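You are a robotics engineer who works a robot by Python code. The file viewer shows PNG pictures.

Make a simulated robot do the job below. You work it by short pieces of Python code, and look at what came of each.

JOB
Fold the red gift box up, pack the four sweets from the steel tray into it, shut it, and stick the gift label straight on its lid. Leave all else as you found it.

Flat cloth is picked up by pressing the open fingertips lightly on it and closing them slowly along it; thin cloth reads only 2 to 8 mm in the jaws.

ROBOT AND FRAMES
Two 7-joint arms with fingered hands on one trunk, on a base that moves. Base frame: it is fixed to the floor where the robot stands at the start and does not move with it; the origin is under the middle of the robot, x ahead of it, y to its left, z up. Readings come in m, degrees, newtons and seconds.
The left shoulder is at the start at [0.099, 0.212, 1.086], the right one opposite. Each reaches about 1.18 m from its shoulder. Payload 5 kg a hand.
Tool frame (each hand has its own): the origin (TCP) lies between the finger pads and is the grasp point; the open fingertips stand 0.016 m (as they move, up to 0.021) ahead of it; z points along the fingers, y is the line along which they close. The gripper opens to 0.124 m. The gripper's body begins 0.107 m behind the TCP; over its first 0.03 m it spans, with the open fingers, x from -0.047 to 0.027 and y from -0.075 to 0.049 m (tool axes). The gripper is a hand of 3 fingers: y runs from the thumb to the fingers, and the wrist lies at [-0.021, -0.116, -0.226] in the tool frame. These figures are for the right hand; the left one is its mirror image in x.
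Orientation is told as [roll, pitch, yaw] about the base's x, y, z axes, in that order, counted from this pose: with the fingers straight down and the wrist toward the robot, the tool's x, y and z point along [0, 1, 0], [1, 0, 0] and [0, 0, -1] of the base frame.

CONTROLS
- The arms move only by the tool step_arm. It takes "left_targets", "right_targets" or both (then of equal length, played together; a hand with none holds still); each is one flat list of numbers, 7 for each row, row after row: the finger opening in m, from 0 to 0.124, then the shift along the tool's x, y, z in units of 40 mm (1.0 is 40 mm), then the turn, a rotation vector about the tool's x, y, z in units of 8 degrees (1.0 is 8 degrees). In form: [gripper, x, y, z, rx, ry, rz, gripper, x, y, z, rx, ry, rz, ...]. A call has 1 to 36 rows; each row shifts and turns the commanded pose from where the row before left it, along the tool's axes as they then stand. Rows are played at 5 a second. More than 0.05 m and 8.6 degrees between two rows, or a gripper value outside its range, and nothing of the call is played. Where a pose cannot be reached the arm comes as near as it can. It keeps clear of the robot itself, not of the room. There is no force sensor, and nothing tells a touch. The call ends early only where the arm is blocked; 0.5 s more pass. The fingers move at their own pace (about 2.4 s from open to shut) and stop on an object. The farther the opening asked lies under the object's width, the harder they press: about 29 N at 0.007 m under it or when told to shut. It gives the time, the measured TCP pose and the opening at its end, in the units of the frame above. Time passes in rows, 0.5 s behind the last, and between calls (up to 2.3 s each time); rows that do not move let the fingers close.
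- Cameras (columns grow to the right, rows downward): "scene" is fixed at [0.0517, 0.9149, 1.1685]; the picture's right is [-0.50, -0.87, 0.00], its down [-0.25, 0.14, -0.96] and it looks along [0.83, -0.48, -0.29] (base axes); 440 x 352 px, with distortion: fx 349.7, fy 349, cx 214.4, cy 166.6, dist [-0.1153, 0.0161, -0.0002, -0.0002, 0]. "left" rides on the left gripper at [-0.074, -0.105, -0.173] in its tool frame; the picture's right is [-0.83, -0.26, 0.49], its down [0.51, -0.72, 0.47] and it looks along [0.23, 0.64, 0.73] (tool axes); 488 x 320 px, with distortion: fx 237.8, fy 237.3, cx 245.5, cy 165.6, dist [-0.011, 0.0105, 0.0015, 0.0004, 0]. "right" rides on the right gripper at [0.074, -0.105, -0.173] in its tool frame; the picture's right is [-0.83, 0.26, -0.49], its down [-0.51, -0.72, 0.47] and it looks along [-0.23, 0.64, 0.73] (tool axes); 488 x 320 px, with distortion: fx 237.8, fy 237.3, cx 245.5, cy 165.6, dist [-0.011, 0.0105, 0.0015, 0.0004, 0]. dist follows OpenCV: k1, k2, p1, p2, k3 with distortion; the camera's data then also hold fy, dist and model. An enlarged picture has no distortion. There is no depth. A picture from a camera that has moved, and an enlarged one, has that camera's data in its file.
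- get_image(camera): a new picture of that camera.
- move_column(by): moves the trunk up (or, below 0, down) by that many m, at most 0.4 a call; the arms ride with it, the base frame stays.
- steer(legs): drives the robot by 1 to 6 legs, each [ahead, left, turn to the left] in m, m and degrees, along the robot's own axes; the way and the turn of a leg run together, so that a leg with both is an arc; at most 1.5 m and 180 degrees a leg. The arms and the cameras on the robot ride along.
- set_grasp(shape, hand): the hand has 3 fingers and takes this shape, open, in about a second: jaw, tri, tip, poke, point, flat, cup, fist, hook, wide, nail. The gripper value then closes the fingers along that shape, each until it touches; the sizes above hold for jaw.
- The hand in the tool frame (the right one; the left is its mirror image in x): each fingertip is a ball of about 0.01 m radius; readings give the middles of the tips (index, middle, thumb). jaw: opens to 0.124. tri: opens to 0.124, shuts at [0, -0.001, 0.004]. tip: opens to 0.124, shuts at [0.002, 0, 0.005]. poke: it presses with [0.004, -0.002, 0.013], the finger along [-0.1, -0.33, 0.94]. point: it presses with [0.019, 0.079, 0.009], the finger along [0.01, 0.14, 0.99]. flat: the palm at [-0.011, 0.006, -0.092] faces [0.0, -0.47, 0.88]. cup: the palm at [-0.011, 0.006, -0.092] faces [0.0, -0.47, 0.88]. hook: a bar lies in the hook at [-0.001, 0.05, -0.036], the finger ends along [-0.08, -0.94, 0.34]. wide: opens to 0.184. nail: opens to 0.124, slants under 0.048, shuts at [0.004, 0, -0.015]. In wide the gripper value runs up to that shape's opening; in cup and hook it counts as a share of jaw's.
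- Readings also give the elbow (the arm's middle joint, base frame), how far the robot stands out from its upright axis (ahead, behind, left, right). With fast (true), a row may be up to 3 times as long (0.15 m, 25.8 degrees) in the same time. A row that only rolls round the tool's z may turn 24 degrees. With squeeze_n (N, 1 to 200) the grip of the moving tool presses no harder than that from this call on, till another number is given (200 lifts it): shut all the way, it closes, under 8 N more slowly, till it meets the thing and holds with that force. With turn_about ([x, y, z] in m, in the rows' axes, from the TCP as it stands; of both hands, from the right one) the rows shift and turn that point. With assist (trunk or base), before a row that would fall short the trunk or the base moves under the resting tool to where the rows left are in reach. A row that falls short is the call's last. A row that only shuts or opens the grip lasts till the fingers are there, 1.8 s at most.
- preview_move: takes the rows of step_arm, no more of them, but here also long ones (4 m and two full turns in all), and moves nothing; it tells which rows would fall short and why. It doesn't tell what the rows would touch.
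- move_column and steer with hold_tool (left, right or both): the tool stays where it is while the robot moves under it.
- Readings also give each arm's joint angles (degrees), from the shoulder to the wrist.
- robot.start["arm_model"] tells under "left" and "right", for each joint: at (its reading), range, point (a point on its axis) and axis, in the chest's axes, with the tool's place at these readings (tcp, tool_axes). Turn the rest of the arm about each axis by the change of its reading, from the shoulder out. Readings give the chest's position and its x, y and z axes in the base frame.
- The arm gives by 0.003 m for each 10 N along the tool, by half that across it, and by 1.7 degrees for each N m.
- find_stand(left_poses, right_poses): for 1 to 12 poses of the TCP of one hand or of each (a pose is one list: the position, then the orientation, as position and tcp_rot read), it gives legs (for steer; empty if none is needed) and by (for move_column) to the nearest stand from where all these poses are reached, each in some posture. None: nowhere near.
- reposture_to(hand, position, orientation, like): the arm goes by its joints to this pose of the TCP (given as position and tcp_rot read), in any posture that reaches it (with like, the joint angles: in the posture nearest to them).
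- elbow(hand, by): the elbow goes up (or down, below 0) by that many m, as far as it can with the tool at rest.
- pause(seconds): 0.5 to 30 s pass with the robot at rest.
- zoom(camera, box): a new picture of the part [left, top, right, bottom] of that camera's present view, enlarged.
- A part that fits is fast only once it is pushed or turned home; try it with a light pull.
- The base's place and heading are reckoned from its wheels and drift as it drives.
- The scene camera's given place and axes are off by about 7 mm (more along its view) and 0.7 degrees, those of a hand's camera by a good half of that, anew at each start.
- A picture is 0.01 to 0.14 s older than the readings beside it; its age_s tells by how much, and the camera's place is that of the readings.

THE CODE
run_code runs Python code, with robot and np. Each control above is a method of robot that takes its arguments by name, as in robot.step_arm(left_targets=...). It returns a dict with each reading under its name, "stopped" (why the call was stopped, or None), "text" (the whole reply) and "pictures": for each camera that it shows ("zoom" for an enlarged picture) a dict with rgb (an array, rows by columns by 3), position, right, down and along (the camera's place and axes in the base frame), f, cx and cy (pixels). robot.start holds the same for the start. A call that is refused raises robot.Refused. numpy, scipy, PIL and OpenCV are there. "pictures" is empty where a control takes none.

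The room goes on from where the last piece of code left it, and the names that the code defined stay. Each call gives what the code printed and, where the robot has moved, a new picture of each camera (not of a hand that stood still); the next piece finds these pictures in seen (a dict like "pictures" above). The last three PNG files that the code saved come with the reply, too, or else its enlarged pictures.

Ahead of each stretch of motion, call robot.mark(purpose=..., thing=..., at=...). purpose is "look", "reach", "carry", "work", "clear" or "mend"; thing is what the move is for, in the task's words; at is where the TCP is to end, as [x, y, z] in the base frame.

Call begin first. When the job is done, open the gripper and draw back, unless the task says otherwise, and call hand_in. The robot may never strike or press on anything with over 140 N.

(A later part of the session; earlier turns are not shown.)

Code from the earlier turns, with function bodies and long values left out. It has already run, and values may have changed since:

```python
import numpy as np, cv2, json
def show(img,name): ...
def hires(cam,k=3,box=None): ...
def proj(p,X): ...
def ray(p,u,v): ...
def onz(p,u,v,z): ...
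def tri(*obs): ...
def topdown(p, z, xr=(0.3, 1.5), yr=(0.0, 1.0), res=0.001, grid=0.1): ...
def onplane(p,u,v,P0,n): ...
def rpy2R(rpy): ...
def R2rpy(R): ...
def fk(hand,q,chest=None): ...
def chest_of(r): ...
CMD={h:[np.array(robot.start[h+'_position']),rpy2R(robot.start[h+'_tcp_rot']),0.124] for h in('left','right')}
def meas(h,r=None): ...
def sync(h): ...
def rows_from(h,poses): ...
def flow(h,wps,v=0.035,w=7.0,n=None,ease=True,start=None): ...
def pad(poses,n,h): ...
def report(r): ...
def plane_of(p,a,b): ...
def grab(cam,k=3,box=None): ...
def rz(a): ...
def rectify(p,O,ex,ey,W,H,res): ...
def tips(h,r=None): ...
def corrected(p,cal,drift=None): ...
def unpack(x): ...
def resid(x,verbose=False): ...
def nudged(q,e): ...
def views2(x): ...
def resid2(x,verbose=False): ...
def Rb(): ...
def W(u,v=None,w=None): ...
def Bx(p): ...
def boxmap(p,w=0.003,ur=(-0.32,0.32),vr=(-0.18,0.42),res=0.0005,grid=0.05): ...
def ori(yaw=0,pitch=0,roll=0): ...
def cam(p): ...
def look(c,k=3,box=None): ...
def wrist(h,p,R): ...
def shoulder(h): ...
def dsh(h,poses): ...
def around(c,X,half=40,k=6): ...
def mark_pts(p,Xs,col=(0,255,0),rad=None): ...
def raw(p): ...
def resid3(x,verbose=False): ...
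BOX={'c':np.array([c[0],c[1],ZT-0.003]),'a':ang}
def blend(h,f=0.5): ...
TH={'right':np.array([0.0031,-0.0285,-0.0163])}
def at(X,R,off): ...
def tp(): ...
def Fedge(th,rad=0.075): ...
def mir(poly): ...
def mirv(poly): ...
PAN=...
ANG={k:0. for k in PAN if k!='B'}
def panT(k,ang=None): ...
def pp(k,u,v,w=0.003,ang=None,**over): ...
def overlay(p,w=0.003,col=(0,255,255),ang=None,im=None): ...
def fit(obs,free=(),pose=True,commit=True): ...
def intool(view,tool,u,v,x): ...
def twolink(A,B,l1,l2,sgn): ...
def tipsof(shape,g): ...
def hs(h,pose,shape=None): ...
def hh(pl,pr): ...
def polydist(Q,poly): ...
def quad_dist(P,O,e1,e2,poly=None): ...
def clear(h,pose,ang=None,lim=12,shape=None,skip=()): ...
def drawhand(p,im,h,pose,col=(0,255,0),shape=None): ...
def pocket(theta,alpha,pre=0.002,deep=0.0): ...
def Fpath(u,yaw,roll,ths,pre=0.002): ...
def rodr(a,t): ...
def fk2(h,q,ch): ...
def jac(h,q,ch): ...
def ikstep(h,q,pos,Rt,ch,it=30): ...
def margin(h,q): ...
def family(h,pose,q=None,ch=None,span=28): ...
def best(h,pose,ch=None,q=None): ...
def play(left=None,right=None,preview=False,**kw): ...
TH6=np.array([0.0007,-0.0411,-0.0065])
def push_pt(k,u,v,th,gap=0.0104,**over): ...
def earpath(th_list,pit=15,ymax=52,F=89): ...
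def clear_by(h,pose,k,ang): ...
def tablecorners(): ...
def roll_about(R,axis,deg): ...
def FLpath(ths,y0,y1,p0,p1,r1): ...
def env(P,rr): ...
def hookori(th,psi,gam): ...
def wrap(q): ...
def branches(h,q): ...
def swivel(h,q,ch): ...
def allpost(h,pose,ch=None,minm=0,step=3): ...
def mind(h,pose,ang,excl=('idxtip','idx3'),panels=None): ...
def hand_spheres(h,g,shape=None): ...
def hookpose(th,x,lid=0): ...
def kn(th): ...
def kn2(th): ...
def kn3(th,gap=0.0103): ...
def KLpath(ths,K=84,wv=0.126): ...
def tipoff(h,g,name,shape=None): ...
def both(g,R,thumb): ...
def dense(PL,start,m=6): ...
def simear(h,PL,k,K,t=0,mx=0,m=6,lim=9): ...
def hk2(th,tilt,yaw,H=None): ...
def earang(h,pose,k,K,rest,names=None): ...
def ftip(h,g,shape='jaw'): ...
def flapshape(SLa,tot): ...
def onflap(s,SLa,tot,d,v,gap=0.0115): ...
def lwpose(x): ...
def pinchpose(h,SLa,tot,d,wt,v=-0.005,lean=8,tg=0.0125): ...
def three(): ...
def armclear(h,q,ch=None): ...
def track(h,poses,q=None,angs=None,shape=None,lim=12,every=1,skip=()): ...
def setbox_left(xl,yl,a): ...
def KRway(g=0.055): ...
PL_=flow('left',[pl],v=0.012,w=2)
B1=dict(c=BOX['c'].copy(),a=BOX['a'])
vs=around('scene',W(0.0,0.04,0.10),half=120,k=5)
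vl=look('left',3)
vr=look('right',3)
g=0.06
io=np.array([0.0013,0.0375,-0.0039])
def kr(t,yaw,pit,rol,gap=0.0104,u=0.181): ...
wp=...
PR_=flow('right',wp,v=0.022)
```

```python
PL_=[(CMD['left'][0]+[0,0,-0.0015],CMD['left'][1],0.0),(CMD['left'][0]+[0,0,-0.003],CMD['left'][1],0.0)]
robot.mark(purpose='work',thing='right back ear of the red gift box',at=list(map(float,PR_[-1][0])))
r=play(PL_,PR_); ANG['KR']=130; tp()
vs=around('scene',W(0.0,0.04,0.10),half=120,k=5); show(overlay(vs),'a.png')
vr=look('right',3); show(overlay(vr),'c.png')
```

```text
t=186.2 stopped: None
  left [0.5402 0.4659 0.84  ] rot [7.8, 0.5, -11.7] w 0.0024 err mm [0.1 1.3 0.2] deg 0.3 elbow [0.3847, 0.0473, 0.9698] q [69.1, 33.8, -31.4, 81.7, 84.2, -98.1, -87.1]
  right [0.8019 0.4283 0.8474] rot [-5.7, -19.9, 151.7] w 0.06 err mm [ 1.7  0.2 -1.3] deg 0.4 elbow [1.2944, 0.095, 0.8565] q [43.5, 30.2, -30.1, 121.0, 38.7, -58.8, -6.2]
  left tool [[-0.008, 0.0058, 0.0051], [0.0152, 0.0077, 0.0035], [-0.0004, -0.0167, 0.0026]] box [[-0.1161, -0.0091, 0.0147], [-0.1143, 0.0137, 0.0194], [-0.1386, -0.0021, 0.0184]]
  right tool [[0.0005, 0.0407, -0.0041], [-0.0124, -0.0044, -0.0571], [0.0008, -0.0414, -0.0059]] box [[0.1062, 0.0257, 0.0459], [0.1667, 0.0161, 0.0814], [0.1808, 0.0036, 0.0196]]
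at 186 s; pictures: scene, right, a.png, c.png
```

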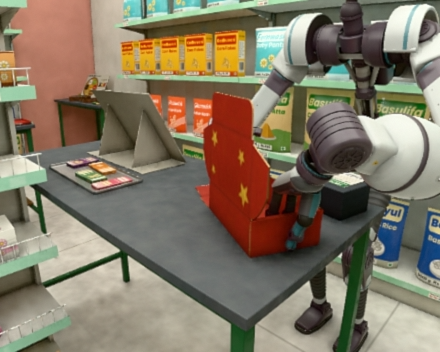

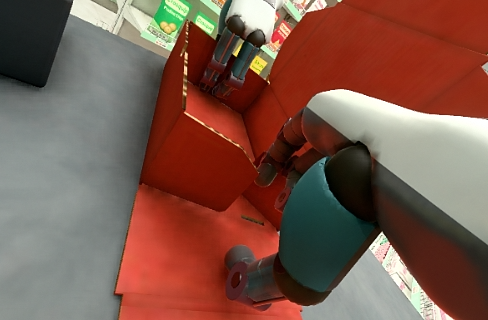

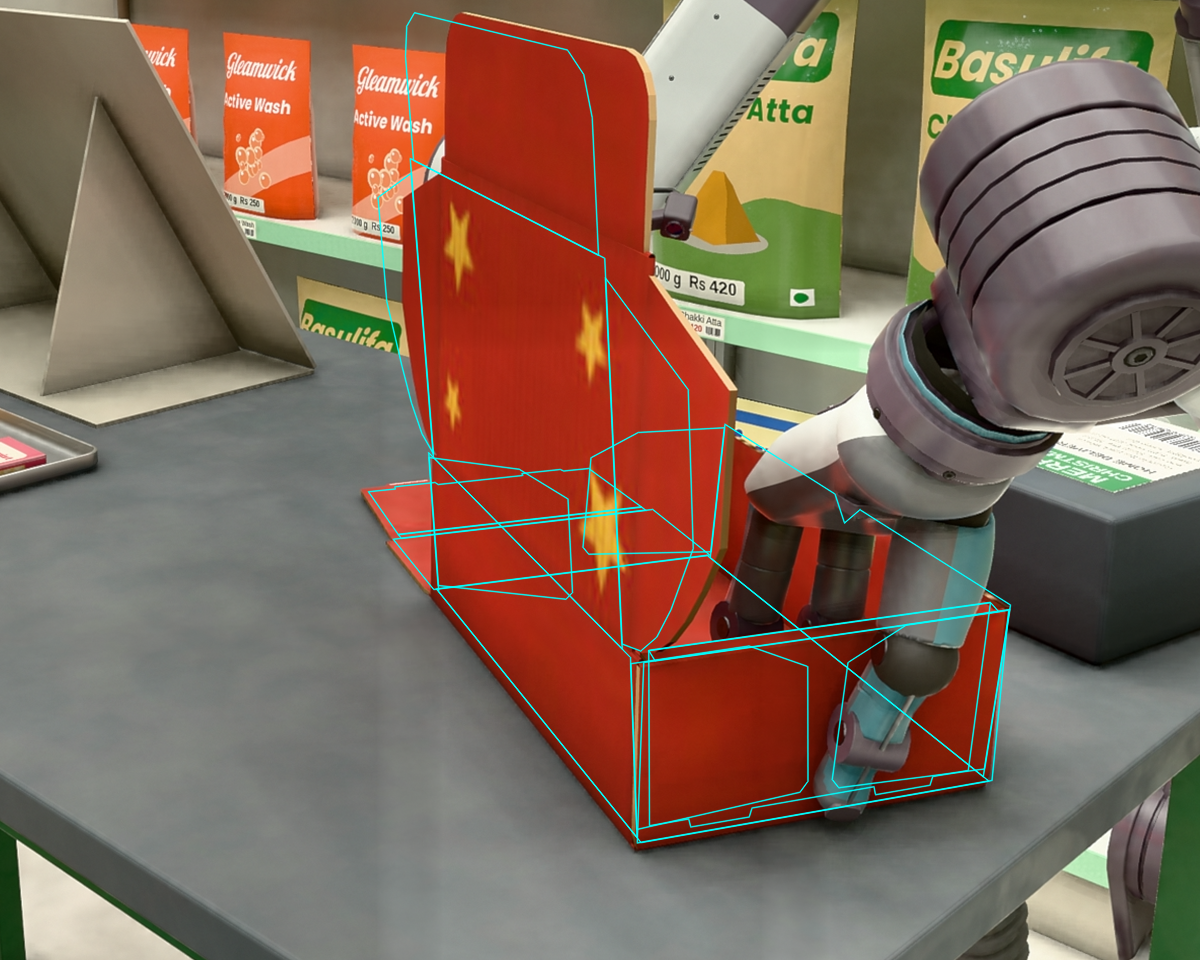

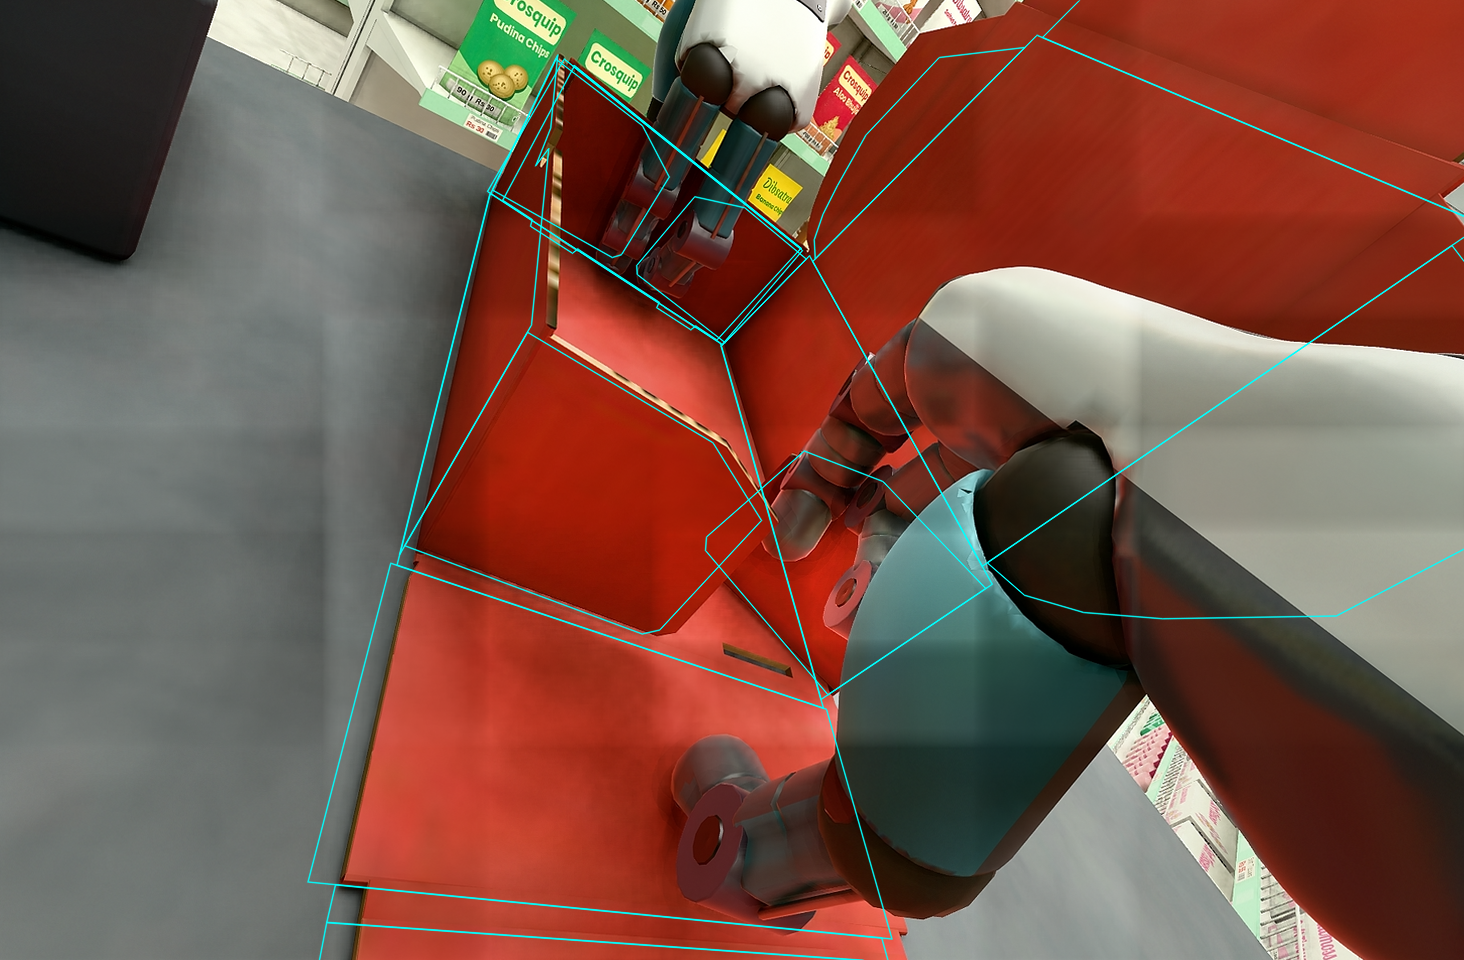

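```python
vz=around('right',W(0.10,0.035,0.03),half=80,k=7); im=np.clip((vz['rgb']/255.)**0.6*255,0,255).astype(np.uint8)
fit([(vs,('Lid',-0.1175,0.301,0.003),655,257),(vs,('DL',-0.1825,0.2715,0.003),737,391),(vs,('DR',0.1825,0.2715,0.0),411,191),(vs,('T',0.092,0.37,0.0),460,14),(vs,('F',-0.1253,-0.1514,0.003),1007,605),(vs,('IR',0.2828,0.0705,0.003),362,489),(vs,('SL',-0.129,0.078,0.003),634,842),
(vr,('SR',0.2035,-0.078,0.003),347,879),(vr,('SR',0.129,-0.078,0.003),417,568),(vr,('B',0.1219,0.0405),757,660),(vr,('F',0.1253,-0.1514,0.003),556,326),(vr,('F',-0.1253,-0.1514,0.003),563,57),(vr,('DL',-0.1825,0.2715,0.003),921,33),(vr,('KR',0.1975,0.1335,0.0),797,455),(vr,('KR',0.194,0.08,0.0),722,585),(vr,('FR',0.194,-0.08,0.0),666,635)],free=['K','Lid','F','FR','KR'],pose=True)
show(overlay(vz,im=im),'a.png'); show(overlay(vr),'b.png'); tp()
```

```text
box [0.6606 0.4449 0.8191] -12.00 moved(box frame) mm [0.3 2.8 0. ] {'K': np.float64(90.6), 'Lid': np.float64(1.1), 'F': np.float64(85.2), 'FR': np.float64(86.6), 'KR': np.float64(125.1)}
 res [ 3.   5.8  9.8  6.1  1.5  4.   3.3  3.7  1.9  8.3  1.4  2.8  5.1  6.9 24.4  0.1] nudge mm [array([-0. ,  0.5,  0.8]), array([ 0.1, -2. , -2.8])]
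  left tool [[-0.008, 0.0058, 0.0051], [0.0152, 0.0077, 0.0035], [-0.0004, -0.0167, 0.0026]] box [[-0.1164, -0.0117, 0.0147], [-0.1145, 0.0111, 0.0194], [-0.1389, -0.0046, 0.0184]]
  right tool [[0.0005, 0.0407, -0.0041], [-0.0124, -0.0044, -0.0571], [0.0008, -0.0414, -0.0059]] box [[0.106, 0.0226, 0.0459], [0.1665, 0.0128, 0.0814], [0.1805, 0.0003, 0.0196]]
at 186 s; pictures: a.png, b.png
```

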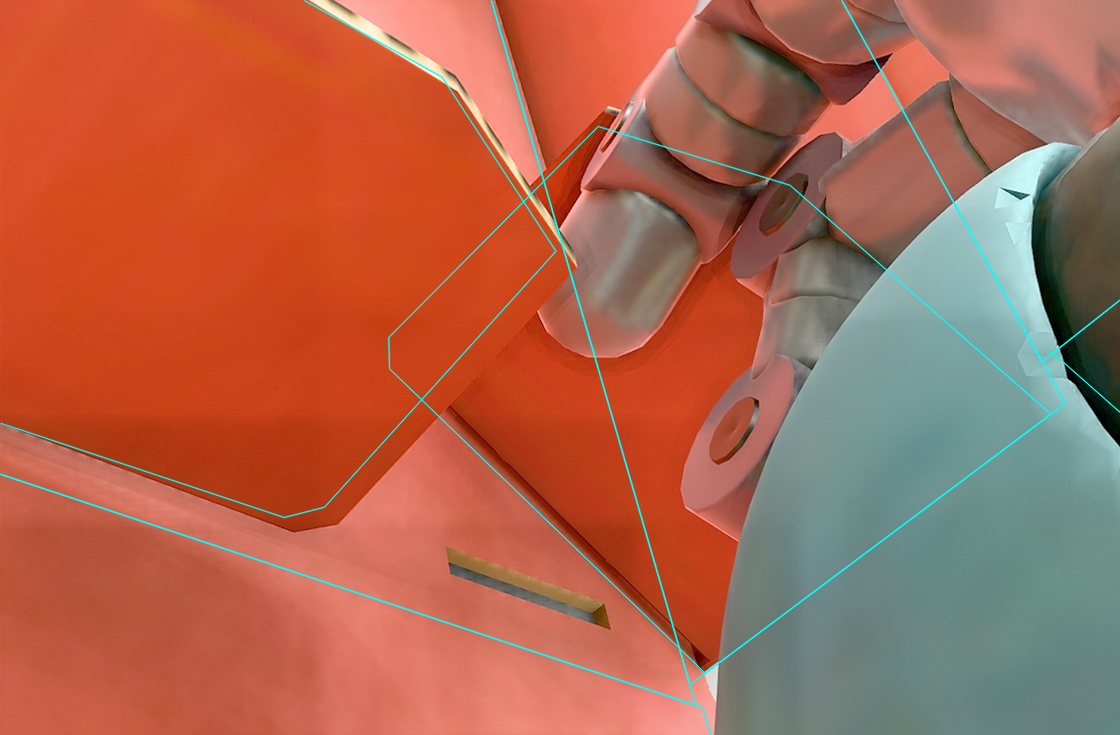

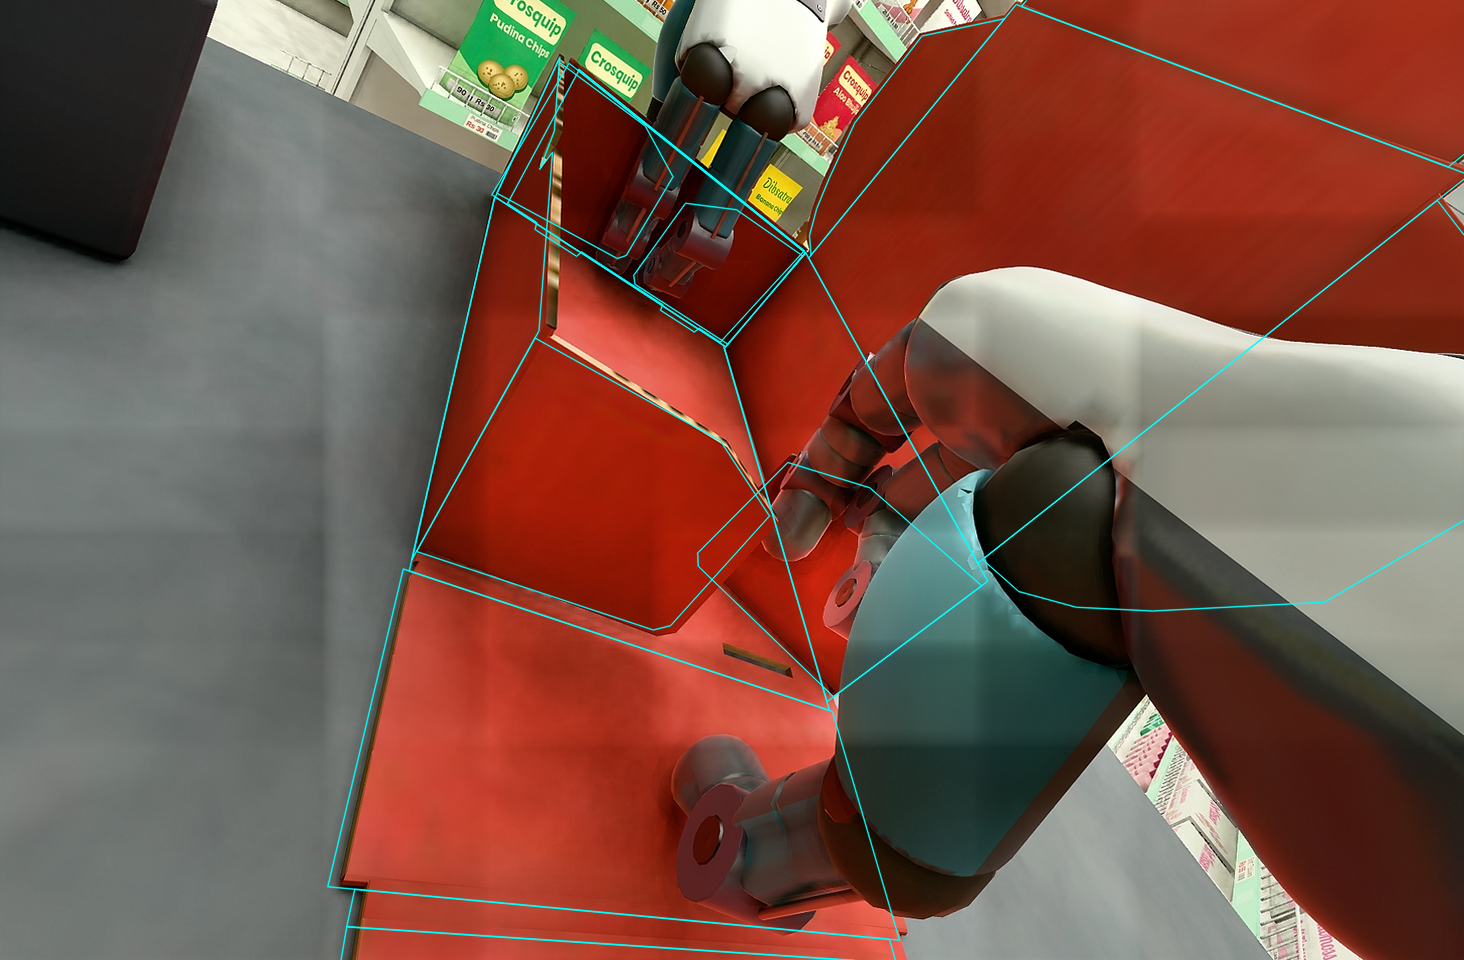

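```python
io=np.array([0.0005,0.0407,-0.0041]); THR=TH['right']
Rs=ori(88,13,0)
wp=[at(W(0.124,0.029,0.050),ori(73,20,-5),io)+(0.06,0.014),at(W(0.146,0.035,0.055),ori(75,19,-4),io)+(0.06,0.018),
    at(W(0.275,0.004,0.036),ori(83,16,-1),TH6)+(0.052,0.035),at(W(0.305,-0.003,0.024),Rs,THR)+(0.035,0.02)]
PR_=flow('right',wp,v=0.03)
ANG['KR']=86
track('right',PR_,lim=12)
robot.mark(purpose='reach',thing='right side flap of the red gift box',at=list(map(float,PR_[-1][0])))
r=play(None,PR_); tp()
vs=around('scene',W(0.1,0.04,0.10),half=120,k=5); show(overlay(vs),'a.png')
vr=look('right',3); show(overlay(vr),'c.png')
```

```text
0 [0.146 0.015 0.03 ] 0.06  [ 44  31 -30 121  40 -58  -7] 23 arm {'table': 58} {'KR': (-5, 'mid2'), 'SR': (9, 'thtip')}
1 [0.159 0.02  0.032] 0.06  [ 43  33 -29 121  43 -58  -8] 23 arm {} {'KR': (-5, 'idxtip'), 'SR': (11, 'thtip')}
2 [0.174 0.025 0.036] 0.06  [ 44  35 -28 121  47 -58 -10] 23 arm {} {'KR': (-12, 'idx2')}
3 [0.2   0.024 0.04 ] 0.057  [ 44  39 -27 121  55 -58 -14] 23 arm {} {}
4 [0.234 0.01  0.041] 0.052  [ 44  44 -26 121  65 -59 -19] 22 arm {} {}
5 [0.254 0.004 0.036] 0.045  [ 43  46 -26 122  69 -59 -22] 22 arm {} {}
6 [0.27  0.001 0.023] 0.038  [ 42  48 -26 121  72 -59 -25] 23 arm {} {}
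7 [0.274 0.001 0.014] 0.035  [ 42  48 -26 120  73 -59 -27] 24 arm {} {}
t=188.3 stopped: None
  left [0.5404 0.4654 0.8398] rot [7.7, 0.4, -11.8] w 0.0024 err mm [ 0.3  0.8 -0. ] deg 0.3 elbow [0.3847, 0.0473, 0.9698] q [69.2, 33.8, -31.4, 81.8, 84.3, -98.2, -87.1]
  right [0.9311 0.388  0.8333] rot [-0.3, -13.0, 165.9] w 0.0356 err mm [ 2.2 -1.1 -0.2] deg 0.3 elbow [1.4187, 0.0804, 0.9329] q [40.9, 47.8, -25.4, 120.2, 72.4, -59.1, -27.1]
  left tool [[-0.0048, 0.0072, 0.0053], [0.0156, 0.0071, 0.0037], [0.0013, -0.0164, 0.0034]] box [[-0.1147, -0.0089, 0.0147], [-0.1148, 0.0111, 0.019], [-0.1383, -0.0032, 0.0176]]
  right tool [[0.0042, 0.0253, -0.0155], [-0.0126, -0.0038, -0.0577], [0.0029, -0.0275, -0.0175]] box [[0.2551, -0.0029, 0.0349], [0.2935, 0.0123, 0.0696], [0.307, -0.0035, 0.025]]
at 188 s; pictures: scene, right, a.png, c.png
```

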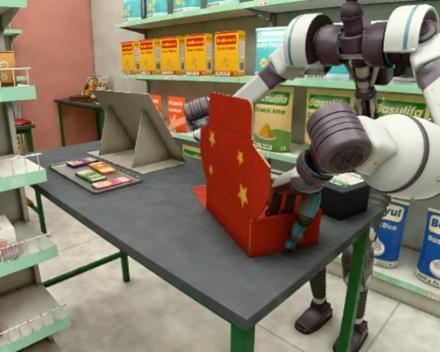

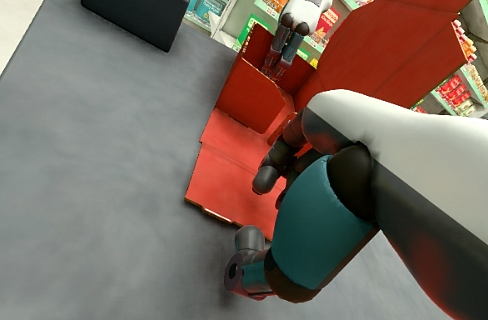

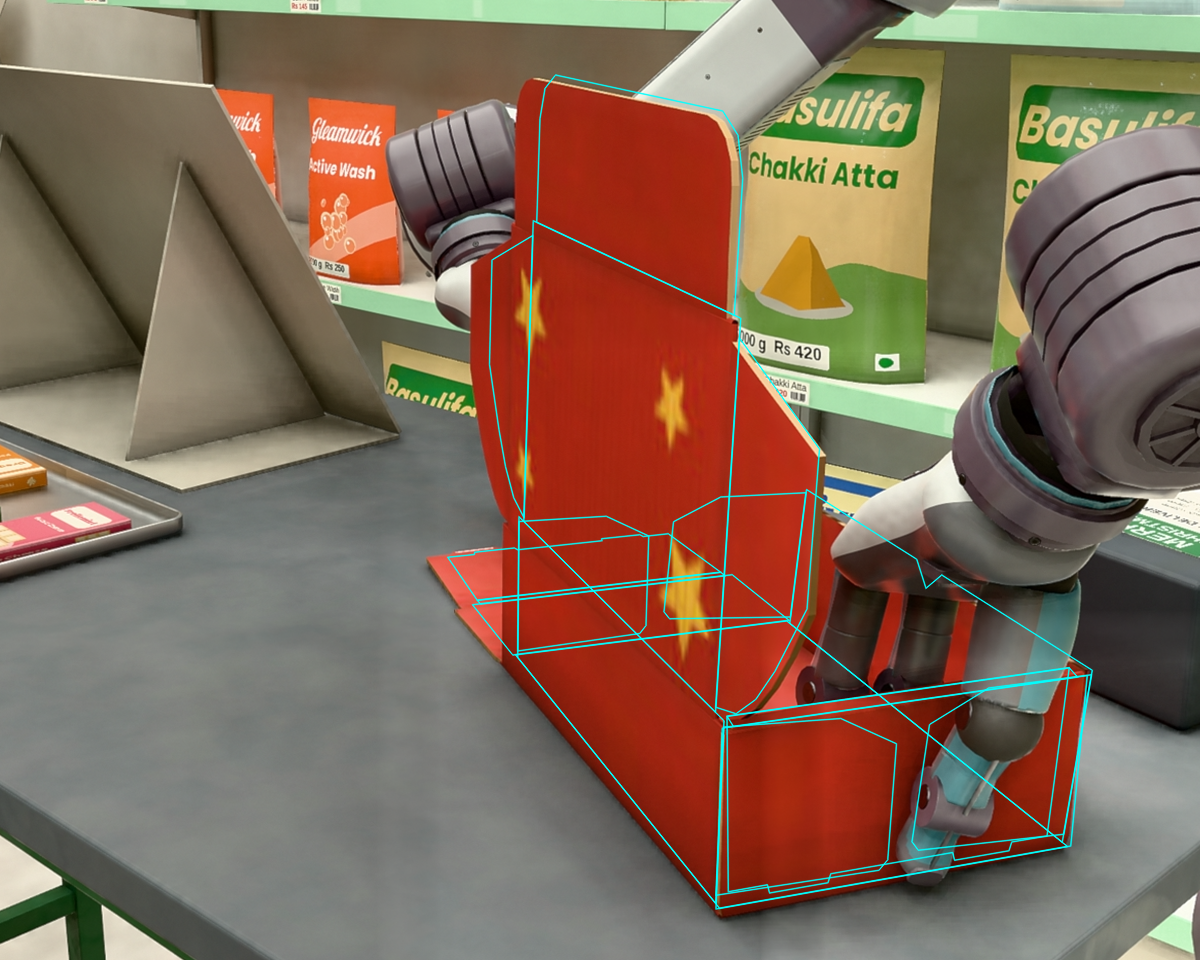

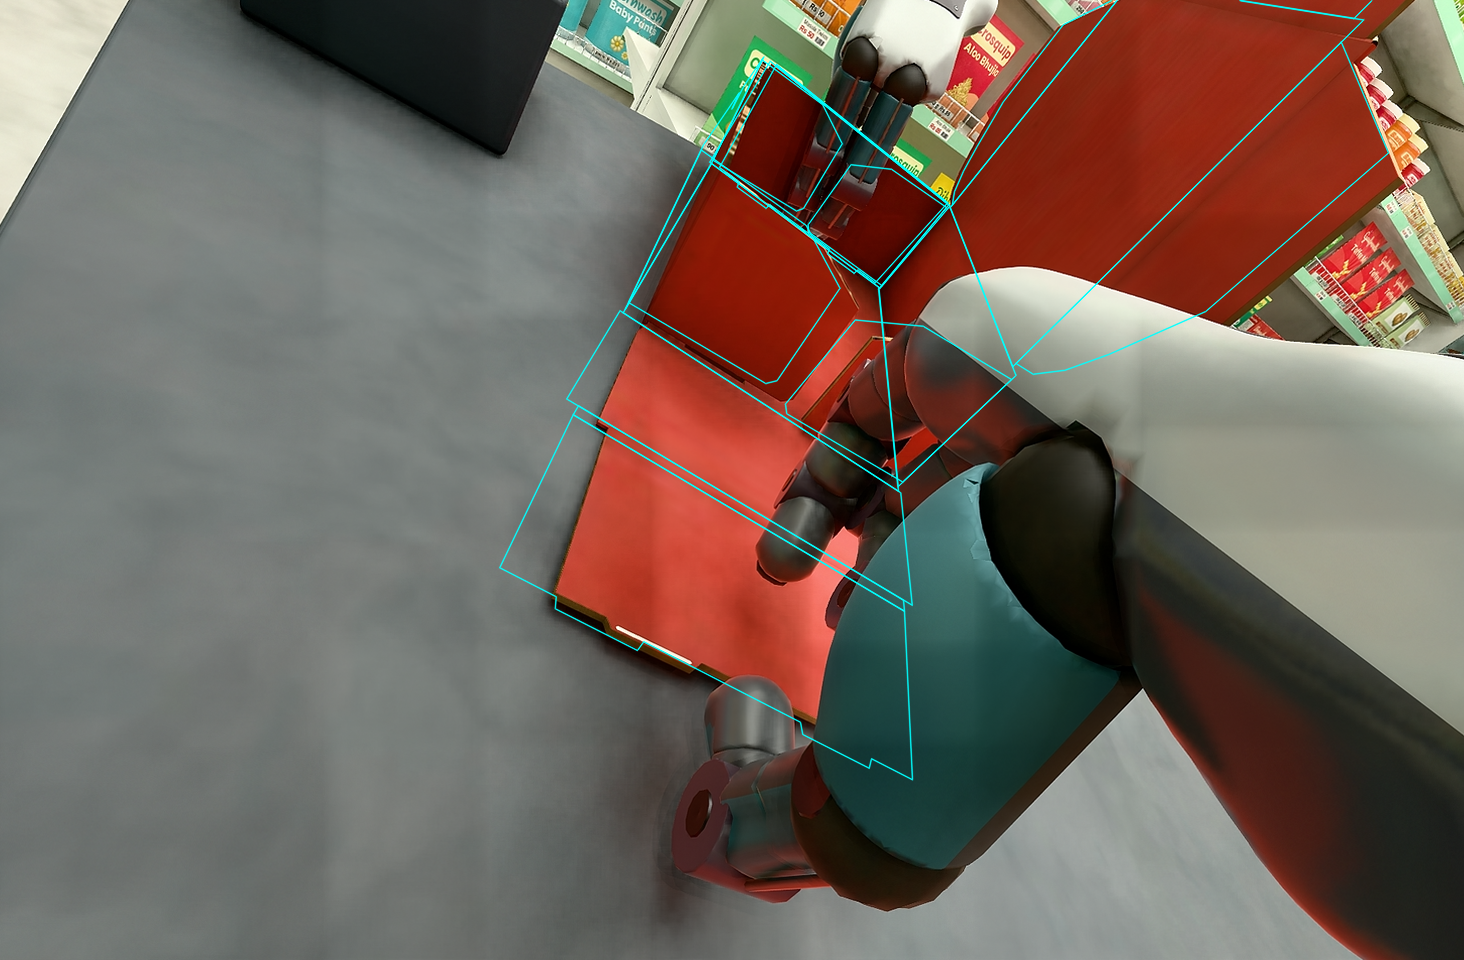

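```python
vz=around('right',W(0.28,-0.02,0.003),half=75,k=8)
fit([(vs,('Lid',-0.1175,0.301,0.003),737,320),(vs,('DL',-0.1825,0.2715,0.003),825,456),(vs,('DR',0.1825,0.2715,0.0),471,264),(vs,('T',0.092,0.37,0.0),532,79),(vs,('F',-0.1253,-0.1514,0.003),1088,670),(vs,('IR',0.2828,0.0705,0.003),427,558),(vs,('SR',0.2035,0.078,0.003),455,609),(vs,('SL',-0.129,0.078,0.003),717,908),
(vr,('SR',0.2035,-0.078,0.003),598,423),(vr,('SR',0.129,-0.078,0.003),641,326),(vr,('IR',0.2828,-0.0705,0.003),557,594),(vr,('IR',0.2828,-0.027,0.003),702,664),(vr,('F',-0.1253,-0.1514,0.003),770,62),(vr,('DL',-0.1825,0.2715,0.003),1063,23),(vr,('DR',0.1825,0.2715,0.003),1397,173),(vr,('Lid',0.1175,0.301,0.003),1373,41),(vr,('KR',0.1975,0.1335,0.0),875,339),(vr,('FR',0.1975,-0.1335,0.0),857,312)],free=['K','Lid','F','FR','KR'],pose=True)
show(overlay(vz),'a.png'); show(overlay(vr),'b.png'); show(overlay(vs),'c.png'); tp()
print(pp('DR',0.165,0.19),pp('DR',0.1825,0.225))
print('tri IRF',Bx(onz(vr,557,594,BOX['c'][2]+0.003)) if True else '')
```

```text
box [0.6606 0.4509 0.8191] -10.26 moved(box frame) mm [-1.   5.9  0. ] {'K': np.float64(91.7), 'Lid': np.float64(-0.4), 'F': np.float64(85.0), 'FR': np.float64(78.6), 'KR': np.float64(84.5)}
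 res [2.8 4.3 3.1 3.2 1.6 3.4 0.9 6.1 5.  2.1 1.4 7.7 3.6 2.5 5.3 1.5 1.6 1.7] nudge mm [array([-0.4,  0.6,  0.4]), array([ 1.4, -2.2,  0.6])]
  left tool [[-0.0048, 0.0072, 0.0053], [0.0156, 0.0071, 0.0037], [0.0013, -0.0164, 0.0034]] box [[-0.1139, -0.0114, 0.0147], [-0.1134, 0.0086, 0.019], [-0.1373, -0.0049, 0.0176]]
  right tool [[0.0042, 0.0253, -0.0155], [-0.0126, -0.0038, -0.0577], [0.0029, -0.0275, -0.0175]] box [[0.2559, -0.0166, 0.0349], [0.2948, -0.0026, 0.0696], [0.3078, -0.0188, 0.025]]
[0.165  0.0735 0.1165] [0.1825 0.0727 0.1514]
tri IRF [ 0.2812 -0.0684  0.003 ]
at 188 s; pictures: a.png, b.png, c.png
```

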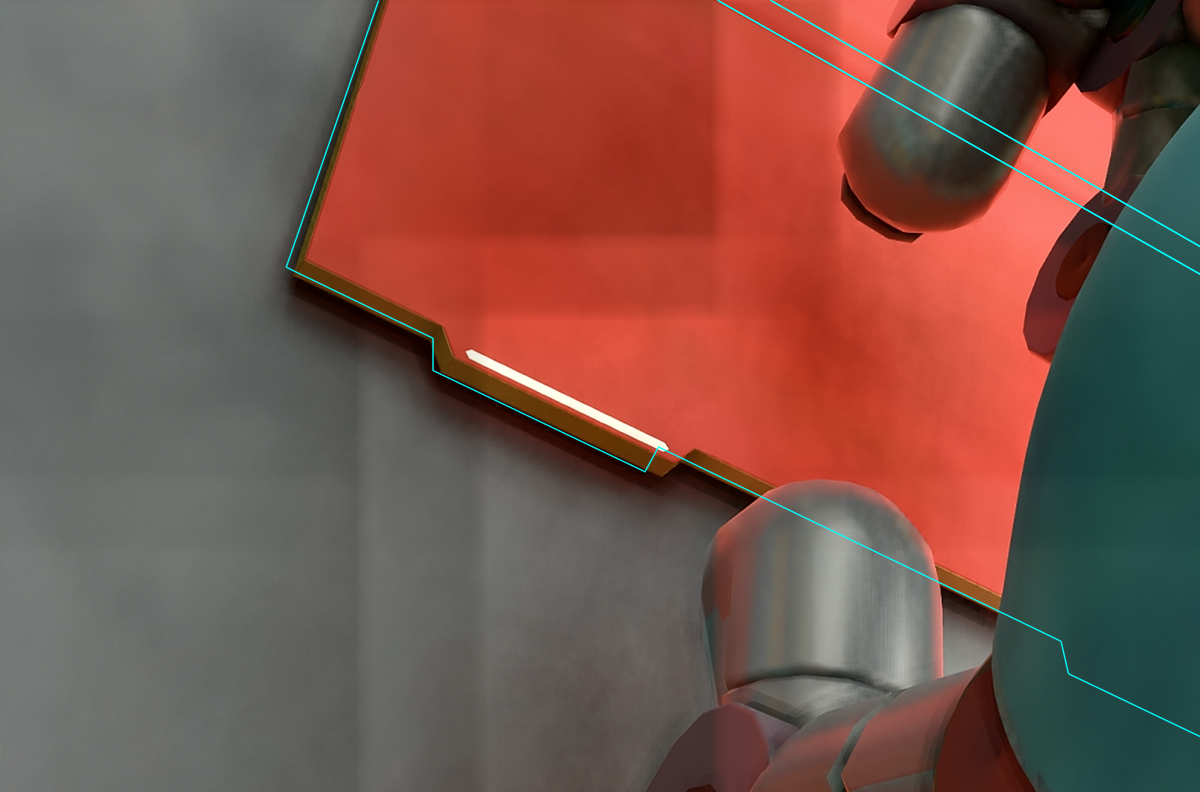

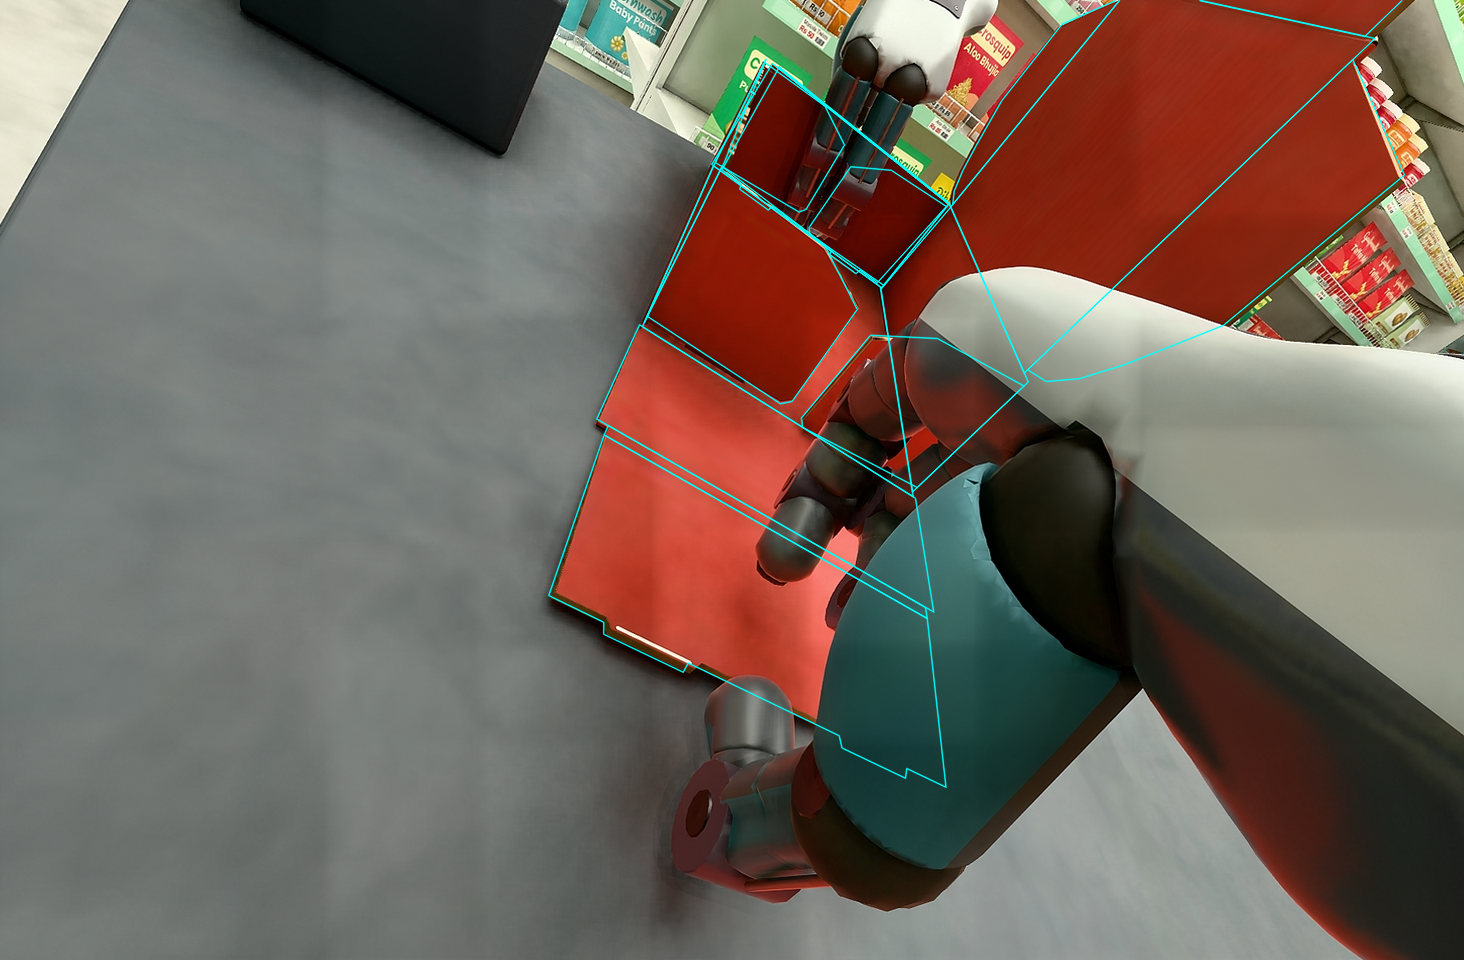

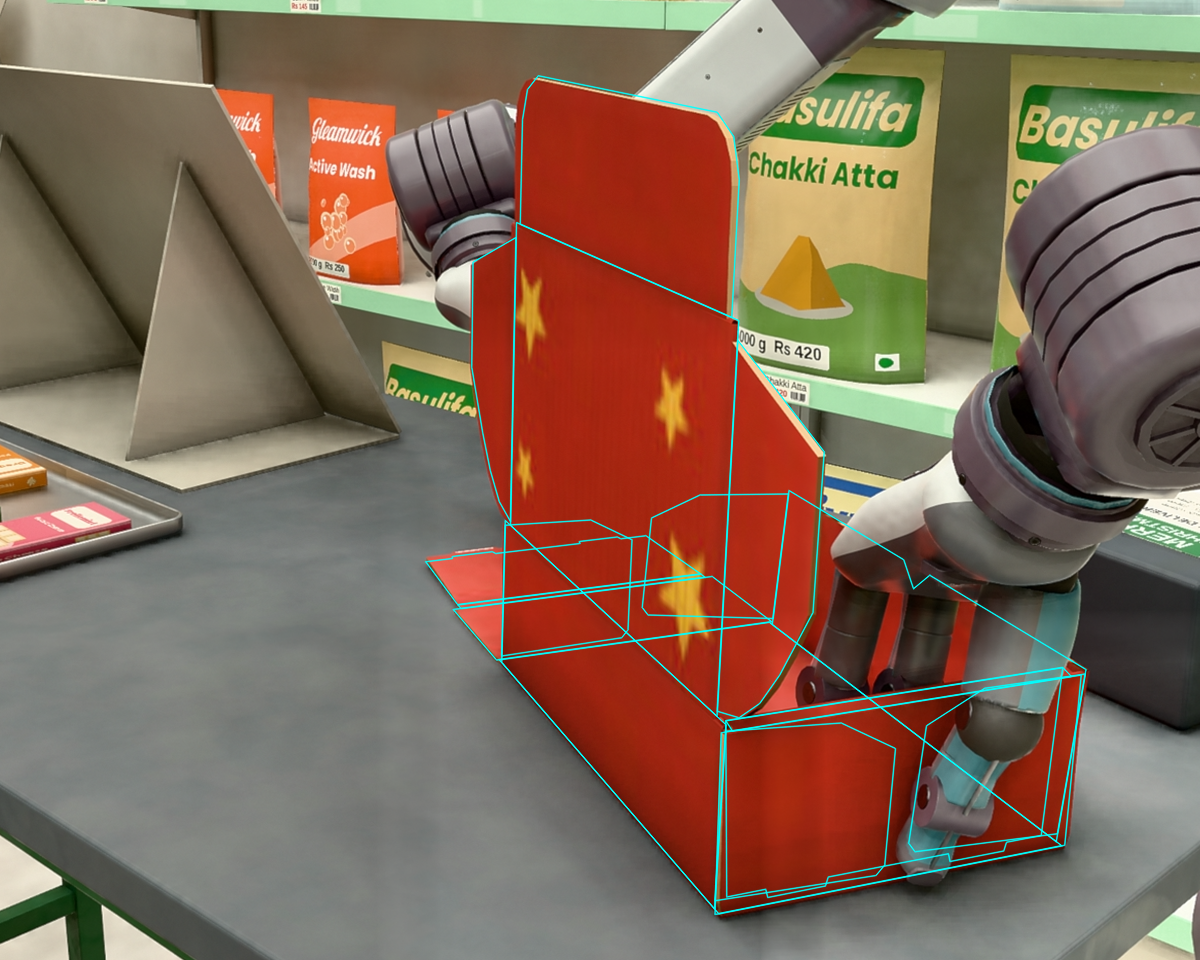

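```python
THR=np.array([0.0029,-0.0275,-0.0175]); BIAS=-Rb()@np.array([0.002,0,0])
def scoop(SRa,beta,pit,pre=0.003,deep=0.0,v=-0.005):
    a=dict(SR=SRa,PR=beta*0.53,IR=beta*0.47); E=pp('IR',0.2828-0.001,v,0.0015,**a); o=pocket(SRa+beta,30-pit,pre,0)
    t=np.radians(SRa+beta); o=o+deep*np.array([np.cos(t),-np.sin(t)])
    X=E+[-o[0],0,o[1]]; return at(W(X)+BIAS,ori(89,pit,0),THR)+(0.035,),a,X
for x in((0,0,13),(2,8,19),(6,17,26),(12,25,30),(22,32,30)): print(x,np.round(scoop(*x)[2],4))
Rs=ori(89,13,0)
wp=[at(W(0.301,-0.006,0.0135)+BIAS,Rs,THR)+(0.035,0.010),at(W(0.296,-0.005,0.0110)+BIAS,Rs,THR)+(0.035,0.005),at(W(0.2825,-0.005,0.0110)+BIAS,Rs,THR)+(0.035,0.005)]
P1=flow('right',wp,v=0.008); P1+=[P1[-1]]
wp=[scoop(*x)[0]+(0.008,) for x in((2,8,19),(6,17,26),(12,25,30))]
P2=flow('right',wp,v=0.008,w=4,start=P1[-1])
for p_ in P1+P2: print(np.round(Bx(p_[0]+p_[1]@THR),4),clear('right',p_,lim=5,skip=('SR','PR','IR')))
track('right',P2[-1:],skip=tuple(PAN))
PL_=[(CMD['left'][0]+[0,0,-0.002],CMD['left'][1],0.0),(CMD['left'][0]+[0,0,-0.004],CMD['left'][1],0.0)]
robot.mark(purpose='work',thing='right side flap of the red gift box',at=list(map(float,P2[-1][0])))
r=play(PL_,P1+P2); tp(); ANG.update(scoop(12,25,30)[1])
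vs=around('scene',W(0.2,0.04,0.06),half=60,k=8); show(overlay(vs),'a.png')
vr=look('right',3); show(overlay(vr),'c.png')
```

```text
(0, 0, 13) [ 0.2823 -0.005   0.0128]
(2, 8, 19) [ 0.284  -0.005   0.0265]
(6, 17, 26) [ 0.281  -0.005   0.0456]
(12, 25, 30) [ 0.2723 -0.005   0.0672]
(22, 32, 30) [ 0.2546 -0.005   0.0947]
[ 0.3038 -0.0136  0.021 ] {}
[ 0.3002 -0.0072  0.0148] {'table': (3, 'thtip')}
[ 0.2965 -0.0053  0.0117] {'table': (0, 'thtip')}
[ 0.2922 -0.0049  0.011 ] {'table': (-1, 'thtip')}
[ 0.2877 -0.0047  0.011 ] {'table': (-1, 'thtip')}
[ 0.283  -0.0048  0.011 ] {'table': (-1, 'thtip')}
[ 0.2805 -0.005   0.011 ] {'table': (-1, 'thtip')}
[ 0.2805 -0.005   0.011 ] {'table': (-1, 'thtip')}
[ 0.281  -0.005   0.0141] {'table': (2, 'th2')}
[ 0.2816 -0.005   0.0203] {}
[ 0.282  -0.005   0.0265] {}
[ 0.2818 -0.005   0.0327] {}
[ 0.2806 -0.005   0.0389] {}
[ 0.2792 -0.005   0.045 ] {}
[ 0.2774 -0.005   0.0514] {}
[ 0.2749 -0.005   0.0579] {}
[ 0.2719 -0.005   0.0641] {}
[ 0.2703 -0.005   0.0672] {}
0 [ 0.238 -0.002  0.066] 0.035  [ 39  45 -21 118  88 -51 -41] 26 arm {'sign': 47} {}
t=192.4 stopped: None
  left [0.5388 0.4661 0.8397] rot [8.0, 0.7, -11.5] w 0.0022 err mm [-1.3  1.5  3.9] deg 0.5 elbow [0.3824, 0.0508, 0.9729] q [69.1, 33.9, -31.2, 81.7, 84.1, -97.8, -87.2]
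  right [0.8976 0.4073 0.8851] rot [-0.2, -29.6, 168.7] w 0.0346 err mm [3.3 0.3 0.1] deg 0.5 elbow [1.4012, 0.0701, 0.9105] q [38.9, 44.2, -19.8, 117.7, 87.0, -51.4, -40.4]
  left tool [[-0.0098, 0.0061, 0.0039], [0.0166, 0.0056, 0.0043], [0.0004, -0.0173, 0.0031]] box [[-0.1168, -0.016, 0.0153], [-0.1167, 0.0102, 0.0186], [-0.1399, -0.0055, 0.0178]]
  right tool [[0.0043, 0.0276, -0.0151], [-0.0134, -0.0039, -0.0567], [0.0026, -0.0273, -0.0172]] box [[0.2243, -0.0047, 0.0927], [0.2726, 0.0119, 0.1134], [0.2731, -0.0039, 0.0674]]
at 192 s; pictures: scene, right, a.png, c.png
```

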